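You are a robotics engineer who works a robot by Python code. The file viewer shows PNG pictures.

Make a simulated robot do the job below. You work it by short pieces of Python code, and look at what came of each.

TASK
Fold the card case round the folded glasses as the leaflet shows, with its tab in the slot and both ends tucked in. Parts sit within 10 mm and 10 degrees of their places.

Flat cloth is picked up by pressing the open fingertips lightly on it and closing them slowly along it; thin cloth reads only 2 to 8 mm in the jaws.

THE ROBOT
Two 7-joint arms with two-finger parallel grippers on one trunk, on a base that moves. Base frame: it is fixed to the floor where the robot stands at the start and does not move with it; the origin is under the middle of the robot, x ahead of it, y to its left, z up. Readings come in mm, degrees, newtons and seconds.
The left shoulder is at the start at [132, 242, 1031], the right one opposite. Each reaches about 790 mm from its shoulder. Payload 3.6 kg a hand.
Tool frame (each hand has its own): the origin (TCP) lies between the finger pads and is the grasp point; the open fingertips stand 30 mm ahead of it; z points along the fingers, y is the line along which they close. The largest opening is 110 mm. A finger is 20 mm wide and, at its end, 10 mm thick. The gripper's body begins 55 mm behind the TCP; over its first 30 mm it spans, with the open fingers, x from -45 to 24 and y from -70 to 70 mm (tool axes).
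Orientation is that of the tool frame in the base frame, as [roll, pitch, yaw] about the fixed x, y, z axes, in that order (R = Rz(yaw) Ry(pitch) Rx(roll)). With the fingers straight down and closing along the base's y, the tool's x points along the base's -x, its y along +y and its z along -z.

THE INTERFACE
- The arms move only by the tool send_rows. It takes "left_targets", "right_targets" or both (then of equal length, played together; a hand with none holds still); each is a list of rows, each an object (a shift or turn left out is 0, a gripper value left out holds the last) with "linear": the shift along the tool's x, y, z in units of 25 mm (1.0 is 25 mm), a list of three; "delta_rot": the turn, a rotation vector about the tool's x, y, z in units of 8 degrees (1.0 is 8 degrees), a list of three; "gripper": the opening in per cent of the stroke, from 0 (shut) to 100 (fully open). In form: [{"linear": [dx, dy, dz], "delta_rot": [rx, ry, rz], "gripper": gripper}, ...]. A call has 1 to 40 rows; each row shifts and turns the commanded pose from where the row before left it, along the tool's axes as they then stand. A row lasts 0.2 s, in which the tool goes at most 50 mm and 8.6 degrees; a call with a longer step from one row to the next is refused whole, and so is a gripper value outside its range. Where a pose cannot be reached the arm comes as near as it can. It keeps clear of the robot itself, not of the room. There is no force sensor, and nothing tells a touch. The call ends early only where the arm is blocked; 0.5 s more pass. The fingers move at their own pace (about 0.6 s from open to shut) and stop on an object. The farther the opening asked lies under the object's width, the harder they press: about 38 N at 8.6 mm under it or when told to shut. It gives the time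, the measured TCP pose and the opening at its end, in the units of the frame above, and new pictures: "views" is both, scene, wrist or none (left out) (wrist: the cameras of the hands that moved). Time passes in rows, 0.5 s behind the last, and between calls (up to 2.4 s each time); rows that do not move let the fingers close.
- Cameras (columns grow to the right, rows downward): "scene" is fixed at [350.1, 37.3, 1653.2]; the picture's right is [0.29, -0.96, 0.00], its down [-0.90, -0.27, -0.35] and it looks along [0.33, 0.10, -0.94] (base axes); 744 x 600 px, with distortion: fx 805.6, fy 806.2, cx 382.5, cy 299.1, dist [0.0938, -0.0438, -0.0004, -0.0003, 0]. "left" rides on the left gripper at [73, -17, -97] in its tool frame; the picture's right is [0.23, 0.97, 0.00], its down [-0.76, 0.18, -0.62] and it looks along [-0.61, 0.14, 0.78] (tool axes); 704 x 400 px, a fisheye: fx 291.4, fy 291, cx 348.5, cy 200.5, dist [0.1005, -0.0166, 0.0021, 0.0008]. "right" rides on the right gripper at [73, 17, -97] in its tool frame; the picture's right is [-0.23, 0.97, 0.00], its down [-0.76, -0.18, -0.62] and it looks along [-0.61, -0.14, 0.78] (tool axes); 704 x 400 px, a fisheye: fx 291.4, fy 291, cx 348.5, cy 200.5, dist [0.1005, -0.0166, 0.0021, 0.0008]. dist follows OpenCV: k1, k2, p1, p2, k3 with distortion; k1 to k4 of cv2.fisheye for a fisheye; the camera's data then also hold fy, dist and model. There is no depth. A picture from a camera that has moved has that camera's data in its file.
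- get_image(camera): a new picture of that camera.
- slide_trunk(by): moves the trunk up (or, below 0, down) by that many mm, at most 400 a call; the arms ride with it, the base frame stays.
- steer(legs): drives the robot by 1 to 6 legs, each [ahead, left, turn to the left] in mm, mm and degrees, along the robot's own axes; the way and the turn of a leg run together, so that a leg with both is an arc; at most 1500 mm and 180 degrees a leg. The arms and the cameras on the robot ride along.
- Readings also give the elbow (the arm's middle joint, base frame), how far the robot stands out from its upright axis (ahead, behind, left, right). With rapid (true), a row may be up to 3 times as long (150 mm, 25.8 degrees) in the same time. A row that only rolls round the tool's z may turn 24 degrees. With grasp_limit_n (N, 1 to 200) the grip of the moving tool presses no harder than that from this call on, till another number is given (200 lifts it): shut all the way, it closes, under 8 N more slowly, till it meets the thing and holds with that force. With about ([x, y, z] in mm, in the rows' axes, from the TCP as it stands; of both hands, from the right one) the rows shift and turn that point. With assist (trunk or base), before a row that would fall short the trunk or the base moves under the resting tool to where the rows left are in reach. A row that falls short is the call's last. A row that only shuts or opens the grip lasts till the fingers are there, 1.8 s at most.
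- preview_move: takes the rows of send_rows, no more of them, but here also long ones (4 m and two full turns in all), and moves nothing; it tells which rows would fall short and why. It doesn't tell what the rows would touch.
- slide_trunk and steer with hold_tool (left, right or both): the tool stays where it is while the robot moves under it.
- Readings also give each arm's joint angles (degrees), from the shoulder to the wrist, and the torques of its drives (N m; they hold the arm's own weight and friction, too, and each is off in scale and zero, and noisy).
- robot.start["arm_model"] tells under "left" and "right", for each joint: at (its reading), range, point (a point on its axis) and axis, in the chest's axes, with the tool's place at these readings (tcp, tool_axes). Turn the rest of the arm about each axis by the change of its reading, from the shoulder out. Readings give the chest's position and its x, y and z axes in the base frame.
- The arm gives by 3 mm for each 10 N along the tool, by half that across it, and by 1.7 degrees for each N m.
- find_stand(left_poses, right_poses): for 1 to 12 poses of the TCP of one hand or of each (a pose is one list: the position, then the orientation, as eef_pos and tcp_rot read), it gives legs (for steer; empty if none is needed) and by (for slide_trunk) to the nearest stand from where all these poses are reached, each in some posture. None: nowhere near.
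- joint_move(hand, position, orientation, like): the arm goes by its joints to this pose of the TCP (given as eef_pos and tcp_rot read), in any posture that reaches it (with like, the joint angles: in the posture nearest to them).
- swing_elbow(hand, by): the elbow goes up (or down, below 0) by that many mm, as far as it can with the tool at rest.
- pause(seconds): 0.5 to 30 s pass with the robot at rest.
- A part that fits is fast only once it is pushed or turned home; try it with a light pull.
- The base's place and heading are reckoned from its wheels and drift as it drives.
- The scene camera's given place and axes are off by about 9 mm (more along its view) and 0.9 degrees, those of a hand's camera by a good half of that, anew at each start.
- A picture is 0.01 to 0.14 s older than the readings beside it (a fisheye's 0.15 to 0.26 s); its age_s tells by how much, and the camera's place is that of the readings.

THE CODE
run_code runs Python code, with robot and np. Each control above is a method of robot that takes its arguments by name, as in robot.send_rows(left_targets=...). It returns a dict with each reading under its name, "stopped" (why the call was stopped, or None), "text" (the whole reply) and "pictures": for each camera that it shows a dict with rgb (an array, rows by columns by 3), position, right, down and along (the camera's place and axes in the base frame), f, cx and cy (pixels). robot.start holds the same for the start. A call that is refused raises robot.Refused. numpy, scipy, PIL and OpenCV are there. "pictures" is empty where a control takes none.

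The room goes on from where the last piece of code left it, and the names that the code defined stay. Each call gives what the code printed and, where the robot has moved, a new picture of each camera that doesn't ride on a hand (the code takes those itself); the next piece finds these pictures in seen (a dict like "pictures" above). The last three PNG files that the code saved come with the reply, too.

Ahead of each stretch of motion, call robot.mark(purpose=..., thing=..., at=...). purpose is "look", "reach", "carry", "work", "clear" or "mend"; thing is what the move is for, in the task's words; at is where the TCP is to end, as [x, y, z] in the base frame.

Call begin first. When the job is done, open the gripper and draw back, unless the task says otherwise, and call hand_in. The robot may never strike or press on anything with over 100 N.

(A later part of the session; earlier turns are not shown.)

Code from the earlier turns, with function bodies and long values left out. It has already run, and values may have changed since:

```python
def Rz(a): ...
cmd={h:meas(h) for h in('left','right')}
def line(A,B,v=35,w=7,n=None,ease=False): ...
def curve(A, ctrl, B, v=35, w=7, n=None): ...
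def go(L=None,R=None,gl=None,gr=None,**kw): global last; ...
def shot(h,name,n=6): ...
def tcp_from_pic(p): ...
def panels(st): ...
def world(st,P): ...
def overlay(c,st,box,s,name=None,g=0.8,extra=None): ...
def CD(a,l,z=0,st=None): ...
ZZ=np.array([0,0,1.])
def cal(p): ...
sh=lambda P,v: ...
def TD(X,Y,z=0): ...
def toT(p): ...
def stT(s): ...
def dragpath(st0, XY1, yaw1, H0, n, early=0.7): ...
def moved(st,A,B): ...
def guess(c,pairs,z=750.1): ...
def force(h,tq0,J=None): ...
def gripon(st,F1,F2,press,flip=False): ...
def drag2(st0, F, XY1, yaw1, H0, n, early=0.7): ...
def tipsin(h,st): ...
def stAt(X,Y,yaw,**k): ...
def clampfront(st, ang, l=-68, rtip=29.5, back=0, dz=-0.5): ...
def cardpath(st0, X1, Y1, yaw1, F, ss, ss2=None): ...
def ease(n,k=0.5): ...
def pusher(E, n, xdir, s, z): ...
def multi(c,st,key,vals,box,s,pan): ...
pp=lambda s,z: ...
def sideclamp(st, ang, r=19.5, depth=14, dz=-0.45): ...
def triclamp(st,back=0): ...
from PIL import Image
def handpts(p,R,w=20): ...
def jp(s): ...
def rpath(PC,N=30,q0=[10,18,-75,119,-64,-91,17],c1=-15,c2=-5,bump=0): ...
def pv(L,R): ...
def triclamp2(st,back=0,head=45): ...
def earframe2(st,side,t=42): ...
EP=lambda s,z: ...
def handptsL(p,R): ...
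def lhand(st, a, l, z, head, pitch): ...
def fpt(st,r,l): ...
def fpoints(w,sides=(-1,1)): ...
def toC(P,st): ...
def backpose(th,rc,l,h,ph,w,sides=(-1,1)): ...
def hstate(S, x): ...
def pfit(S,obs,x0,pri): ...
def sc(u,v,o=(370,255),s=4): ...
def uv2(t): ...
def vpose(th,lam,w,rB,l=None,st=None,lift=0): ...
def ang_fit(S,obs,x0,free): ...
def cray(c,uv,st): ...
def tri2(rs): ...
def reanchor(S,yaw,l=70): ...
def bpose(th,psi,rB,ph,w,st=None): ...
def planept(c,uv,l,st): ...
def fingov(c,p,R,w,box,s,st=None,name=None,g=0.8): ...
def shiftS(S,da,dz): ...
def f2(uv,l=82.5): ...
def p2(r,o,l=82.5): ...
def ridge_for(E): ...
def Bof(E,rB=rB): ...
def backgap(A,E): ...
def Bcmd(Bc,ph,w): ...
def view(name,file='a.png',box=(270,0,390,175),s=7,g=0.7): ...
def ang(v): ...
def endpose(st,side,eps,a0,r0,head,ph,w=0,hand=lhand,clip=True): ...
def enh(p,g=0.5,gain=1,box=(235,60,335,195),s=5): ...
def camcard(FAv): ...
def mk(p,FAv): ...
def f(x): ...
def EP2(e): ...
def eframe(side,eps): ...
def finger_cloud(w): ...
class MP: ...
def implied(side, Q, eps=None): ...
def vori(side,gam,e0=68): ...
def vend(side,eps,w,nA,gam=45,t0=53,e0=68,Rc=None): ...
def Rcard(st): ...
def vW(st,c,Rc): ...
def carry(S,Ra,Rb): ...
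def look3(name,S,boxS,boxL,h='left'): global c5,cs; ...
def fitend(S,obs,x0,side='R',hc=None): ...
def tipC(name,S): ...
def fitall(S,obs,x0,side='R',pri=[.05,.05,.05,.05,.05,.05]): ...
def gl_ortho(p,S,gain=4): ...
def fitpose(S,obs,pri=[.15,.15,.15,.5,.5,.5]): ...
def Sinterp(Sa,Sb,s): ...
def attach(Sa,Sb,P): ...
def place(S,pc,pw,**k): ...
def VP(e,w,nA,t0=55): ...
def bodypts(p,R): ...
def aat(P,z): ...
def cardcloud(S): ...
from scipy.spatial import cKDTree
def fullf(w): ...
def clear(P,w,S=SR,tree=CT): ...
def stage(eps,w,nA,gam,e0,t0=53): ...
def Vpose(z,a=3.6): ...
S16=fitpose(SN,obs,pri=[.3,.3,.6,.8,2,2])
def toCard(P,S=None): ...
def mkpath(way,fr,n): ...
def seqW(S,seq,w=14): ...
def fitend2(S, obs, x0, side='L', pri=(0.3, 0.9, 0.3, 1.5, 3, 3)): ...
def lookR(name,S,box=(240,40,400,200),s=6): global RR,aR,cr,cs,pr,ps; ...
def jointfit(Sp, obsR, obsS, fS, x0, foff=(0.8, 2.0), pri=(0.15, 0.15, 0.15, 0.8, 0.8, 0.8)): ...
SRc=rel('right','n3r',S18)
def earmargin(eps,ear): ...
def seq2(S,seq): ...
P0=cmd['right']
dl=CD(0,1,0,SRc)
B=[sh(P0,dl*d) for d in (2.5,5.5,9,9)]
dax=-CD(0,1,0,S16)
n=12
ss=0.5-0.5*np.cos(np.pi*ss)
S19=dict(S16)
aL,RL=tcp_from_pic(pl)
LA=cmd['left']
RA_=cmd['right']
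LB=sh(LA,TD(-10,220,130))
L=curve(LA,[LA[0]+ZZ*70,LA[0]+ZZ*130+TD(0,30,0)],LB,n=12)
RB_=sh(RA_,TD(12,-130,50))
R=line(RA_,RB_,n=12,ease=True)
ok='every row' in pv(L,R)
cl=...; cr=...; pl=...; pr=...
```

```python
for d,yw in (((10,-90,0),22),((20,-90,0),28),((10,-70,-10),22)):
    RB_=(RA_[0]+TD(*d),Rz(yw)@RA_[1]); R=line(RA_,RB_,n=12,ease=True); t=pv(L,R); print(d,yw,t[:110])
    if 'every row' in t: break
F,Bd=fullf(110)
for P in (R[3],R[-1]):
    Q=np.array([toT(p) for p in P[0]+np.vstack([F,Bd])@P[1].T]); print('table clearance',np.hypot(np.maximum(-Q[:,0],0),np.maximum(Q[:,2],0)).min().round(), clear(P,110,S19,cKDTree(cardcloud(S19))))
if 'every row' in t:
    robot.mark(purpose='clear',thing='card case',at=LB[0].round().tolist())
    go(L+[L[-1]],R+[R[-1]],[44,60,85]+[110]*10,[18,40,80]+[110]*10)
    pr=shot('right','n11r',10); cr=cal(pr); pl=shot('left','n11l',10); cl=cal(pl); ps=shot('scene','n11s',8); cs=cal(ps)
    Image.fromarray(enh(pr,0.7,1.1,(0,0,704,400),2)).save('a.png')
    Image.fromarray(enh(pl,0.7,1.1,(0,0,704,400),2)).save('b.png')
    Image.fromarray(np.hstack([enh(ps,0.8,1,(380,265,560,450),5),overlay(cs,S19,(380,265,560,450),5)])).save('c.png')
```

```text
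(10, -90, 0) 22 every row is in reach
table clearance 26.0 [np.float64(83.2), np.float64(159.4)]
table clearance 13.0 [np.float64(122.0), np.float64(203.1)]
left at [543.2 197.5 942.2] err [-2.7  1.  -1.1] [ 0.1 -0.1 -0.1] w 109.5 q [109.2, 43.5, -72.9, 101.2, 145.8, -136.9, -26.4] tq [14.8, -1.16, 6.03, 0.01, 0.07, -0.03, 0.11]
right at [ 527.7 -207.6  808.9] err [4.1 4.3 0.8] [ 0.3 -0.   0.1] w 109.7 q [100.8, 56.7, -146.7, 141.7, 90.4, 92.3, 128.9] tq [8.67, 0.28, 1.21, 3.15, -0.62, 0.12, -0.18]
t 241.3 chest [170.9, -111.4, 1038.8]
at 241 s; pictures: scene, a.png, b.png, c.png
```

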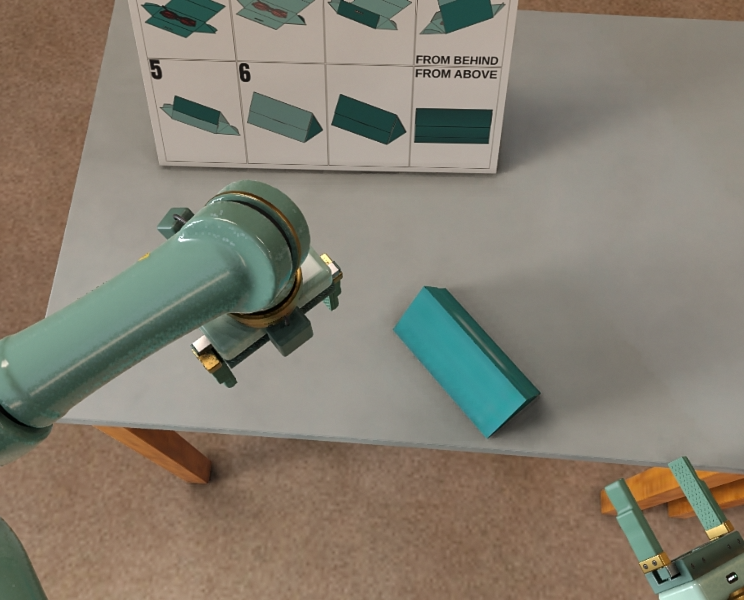

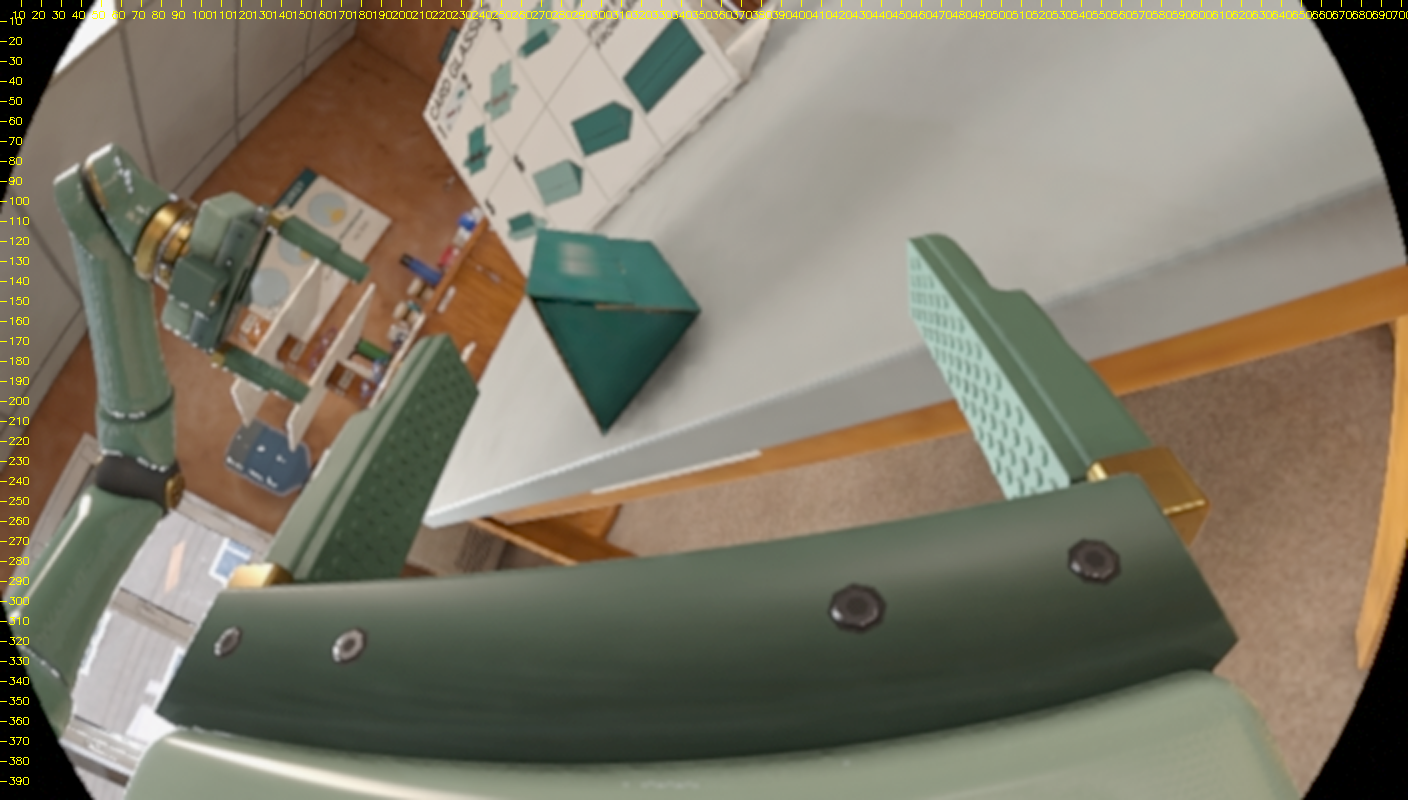

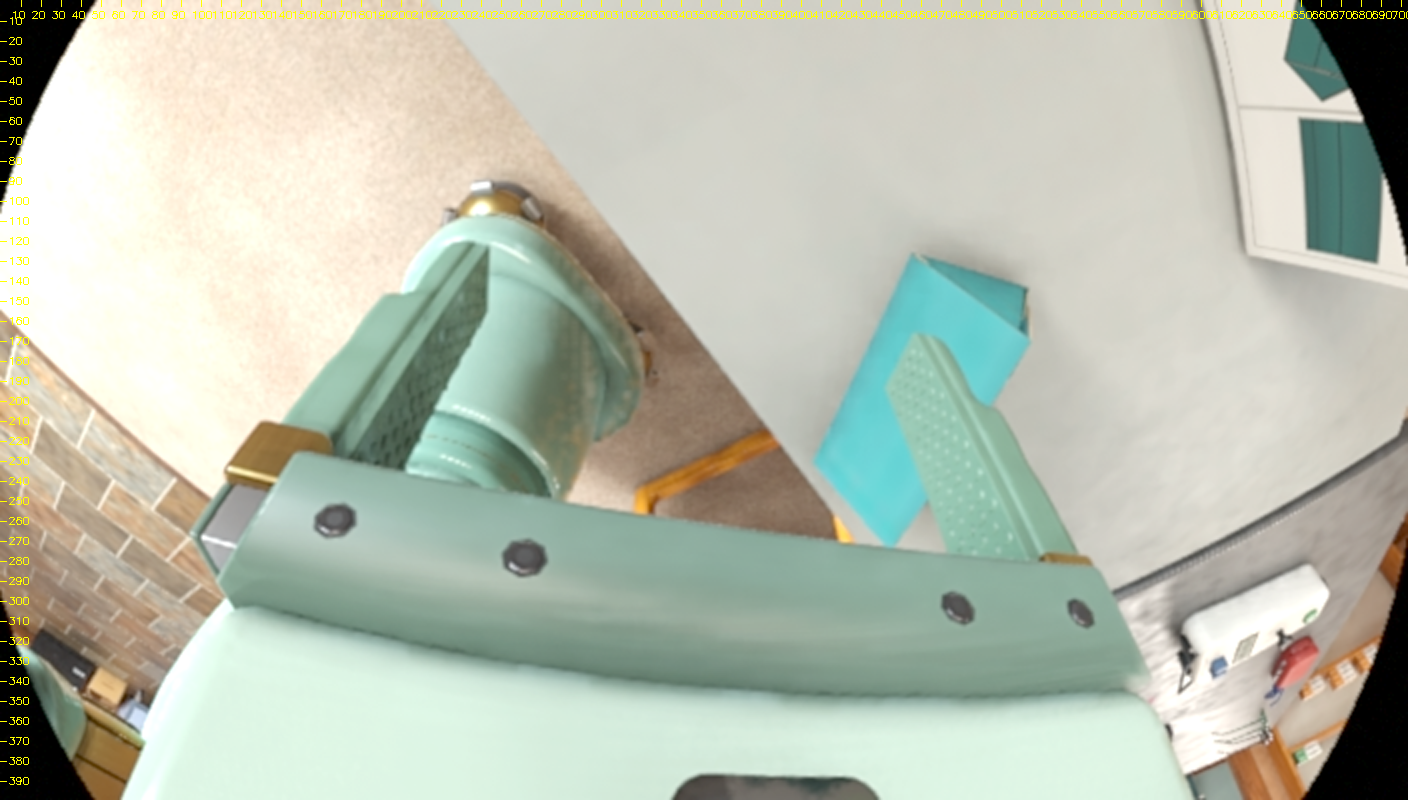

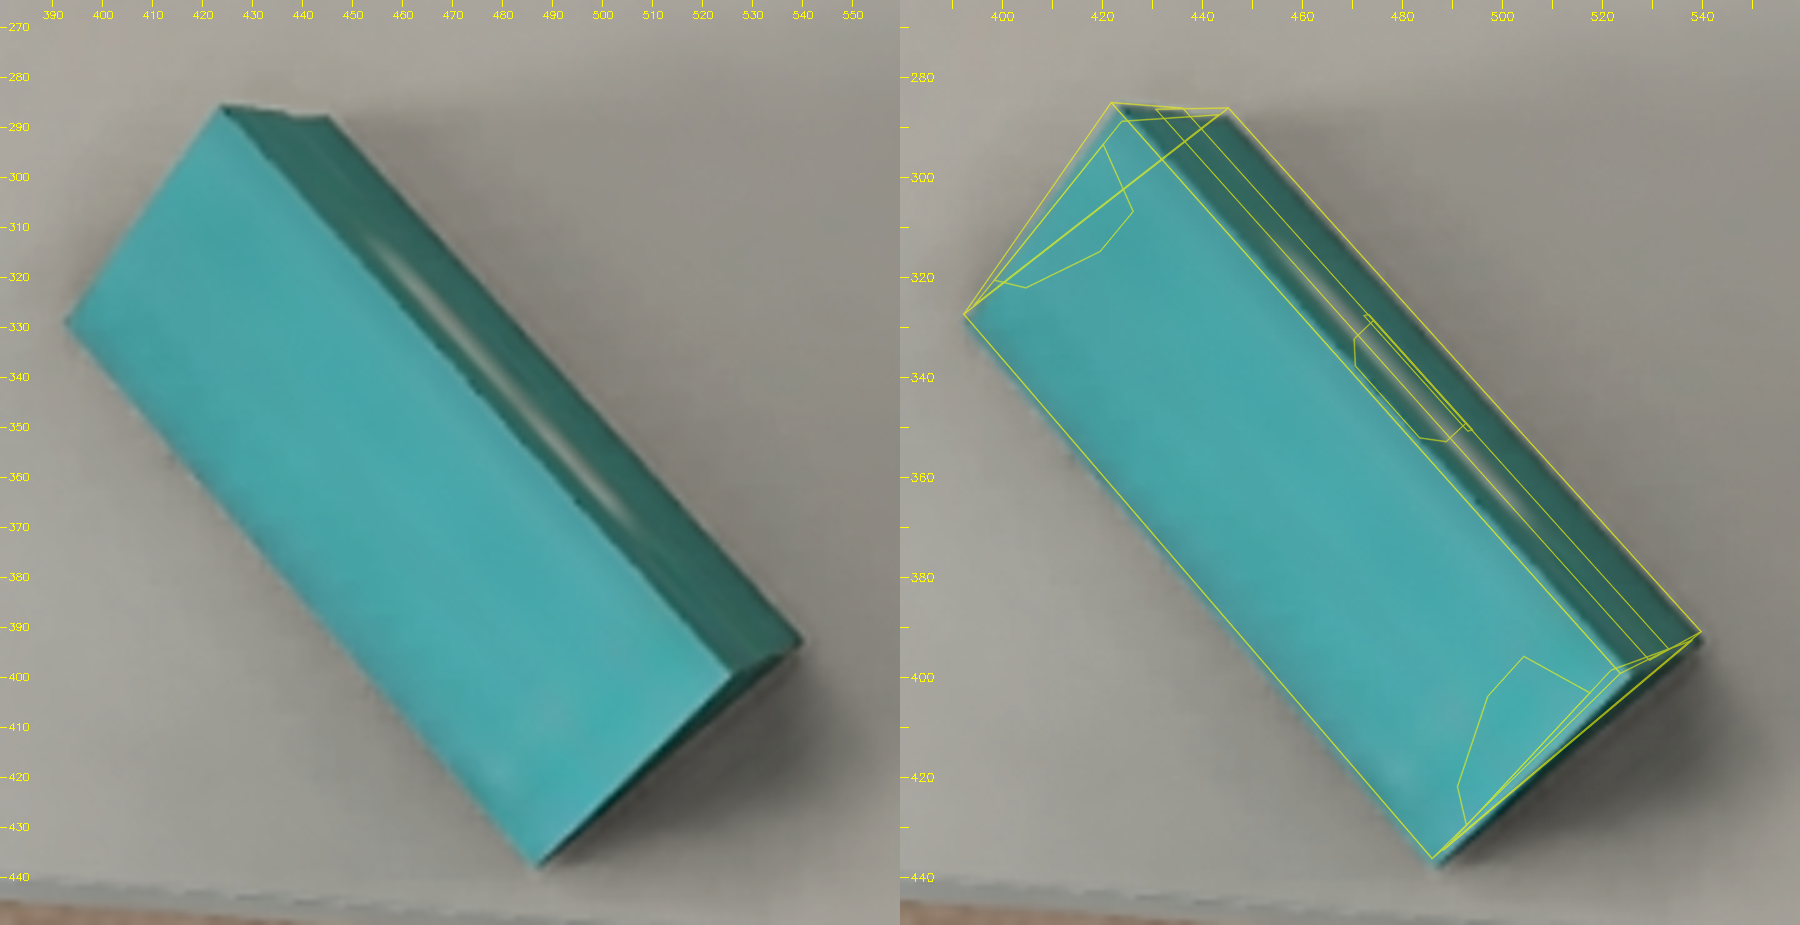

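```python
pr2=shot('right','n12r',12); cr2=cal(pr2); pl2=shot('left','n12l',12); cl2=cal(pl2)
Image.fromarray(np.hstack([enh(pr2,0.6,1.2,(250,105,360,225),8),overlay(cr2,S19,(250,105,360,225),8)])).save('a.png')
Image.fromarray(np.hstack([enh(pl2,1.0,1.0,(440,115,530,195),10),overlay(cl2,S19,(440,115,530,195),10,g=1.0)])).save('b.png')
ps2=shot('scene','n12s',8)
Image.fromarray(enh(ps2,0.9,1,(130,0,520,180),4)).save('c.png')
d=np.abs(ps2['rgb'].astype(float)-ps['rgb'].astype(float))[270:450,380:560]; print(d.mean().round(2),d.max())
p0=robot.start['pictures']['scene']; print(p0['position'],ps2['position'])
```

```text
0.31 2.0
[ 350.1   37.3 1653.2] [ 350.1   37.3 1653.2]
at 241 s; pictures: a.png, b.png, c.png
```

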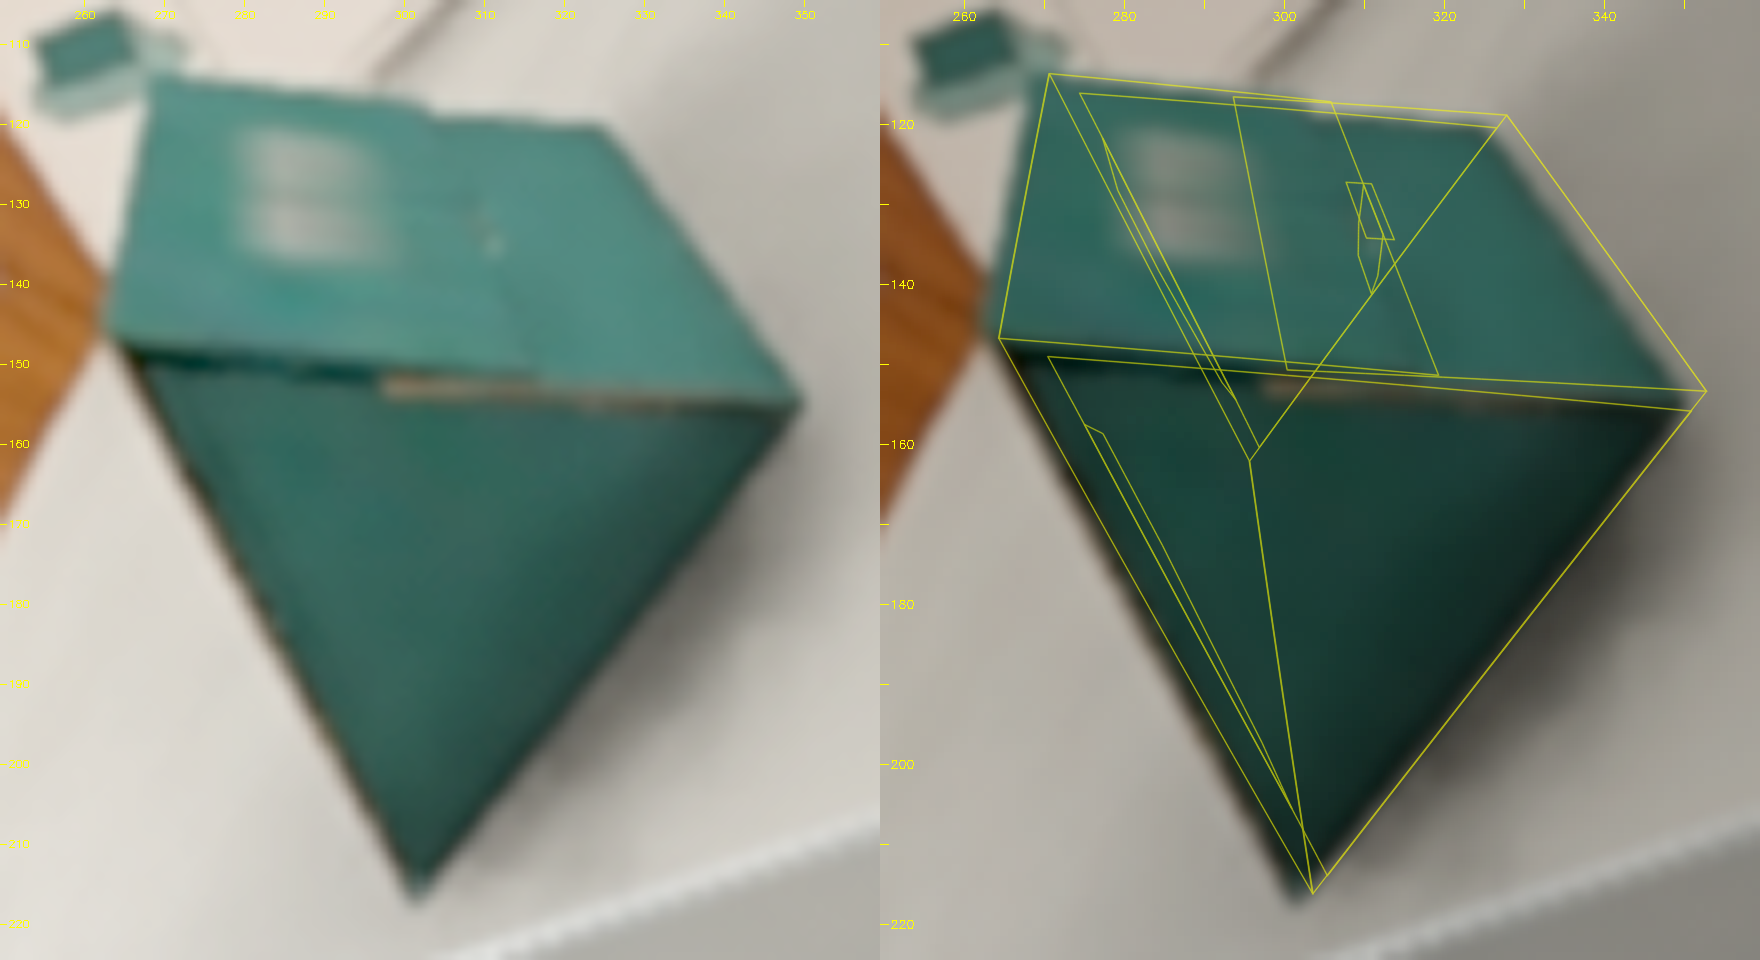

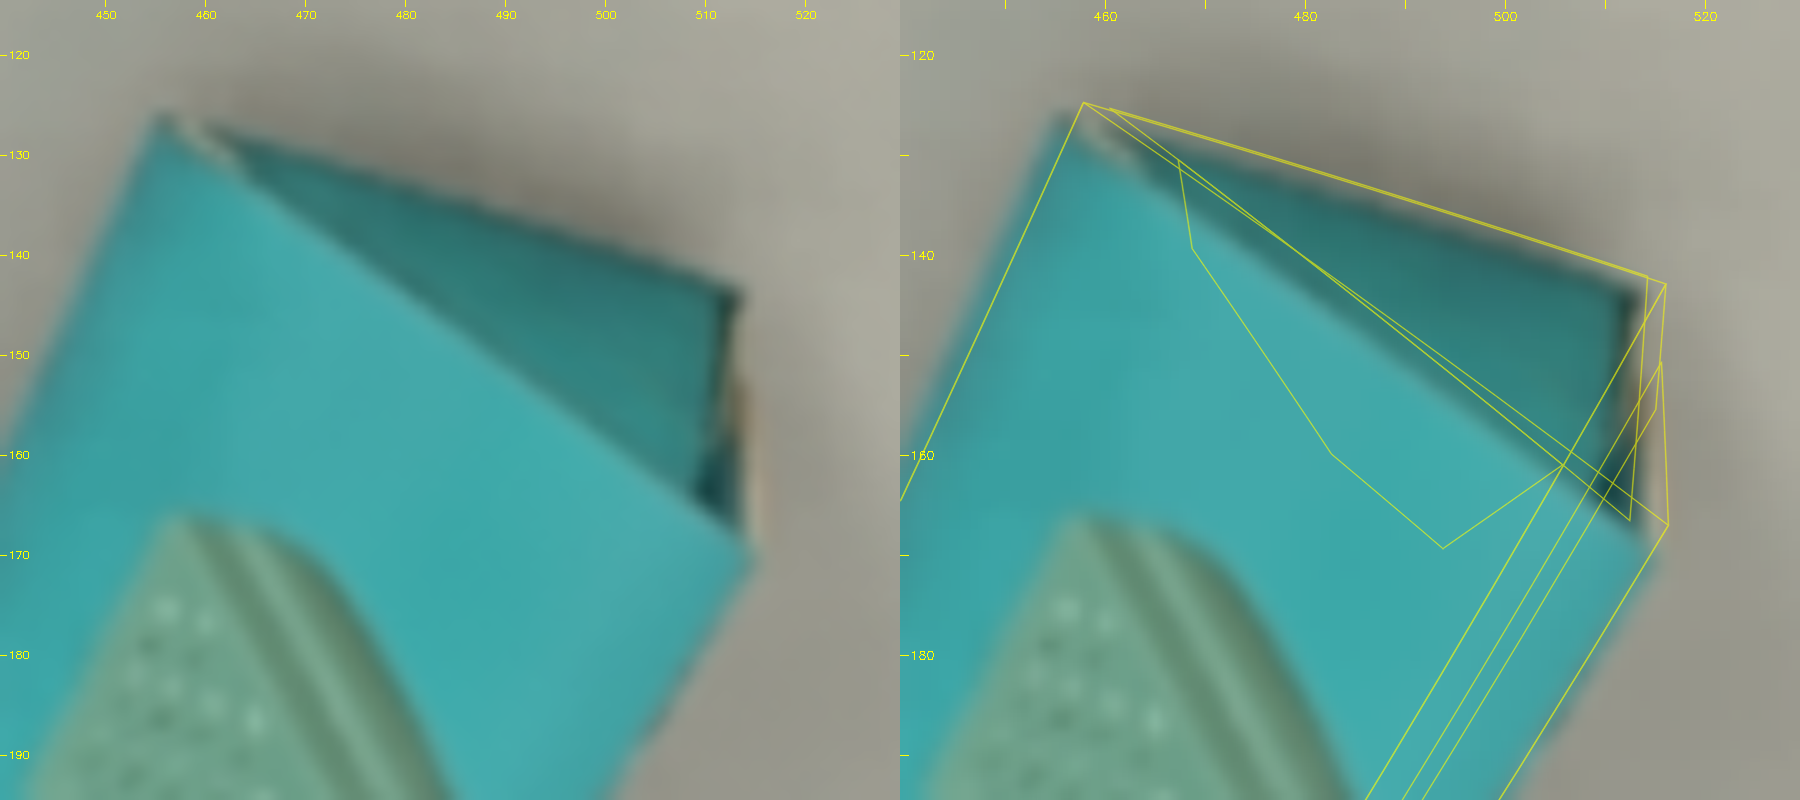

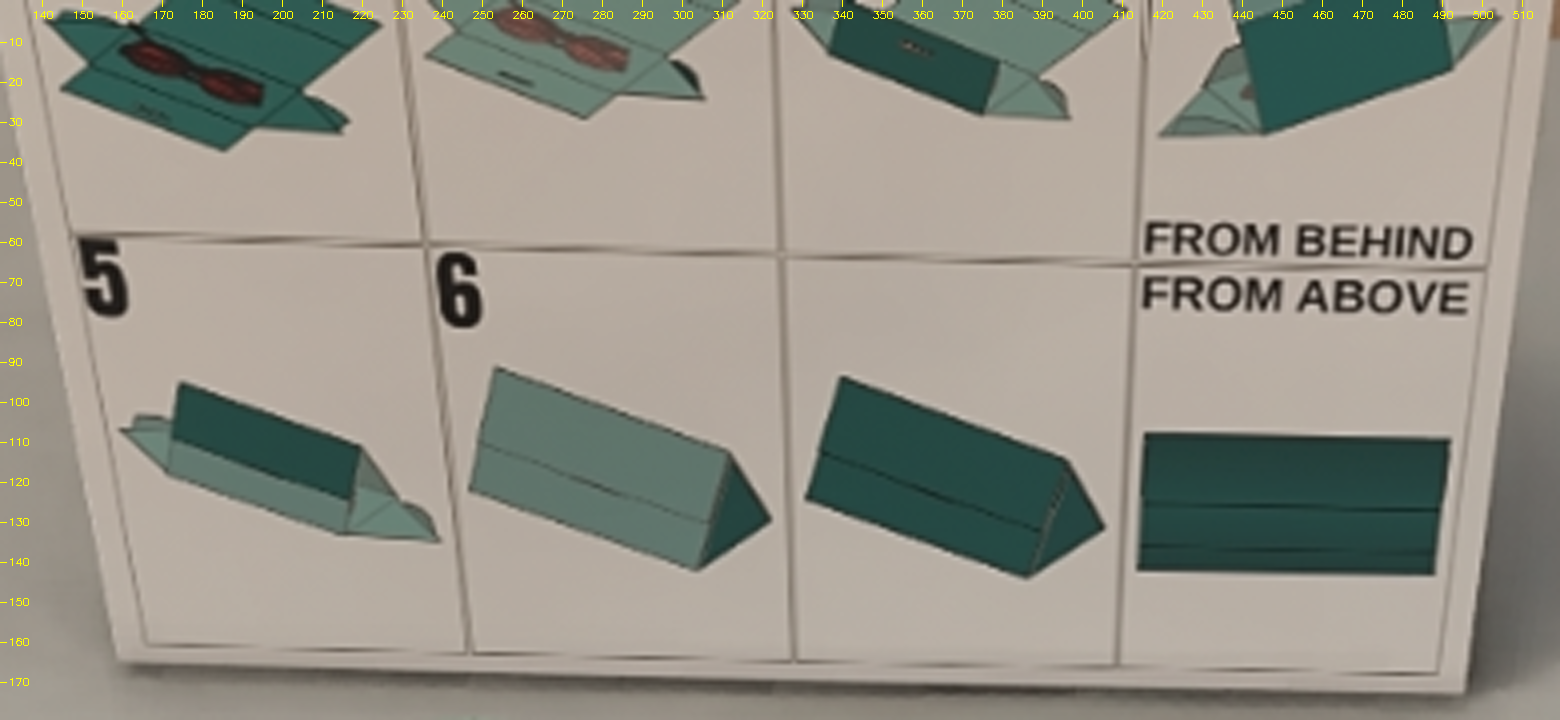

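Request:
hand_in()

```text
Handed in.
```

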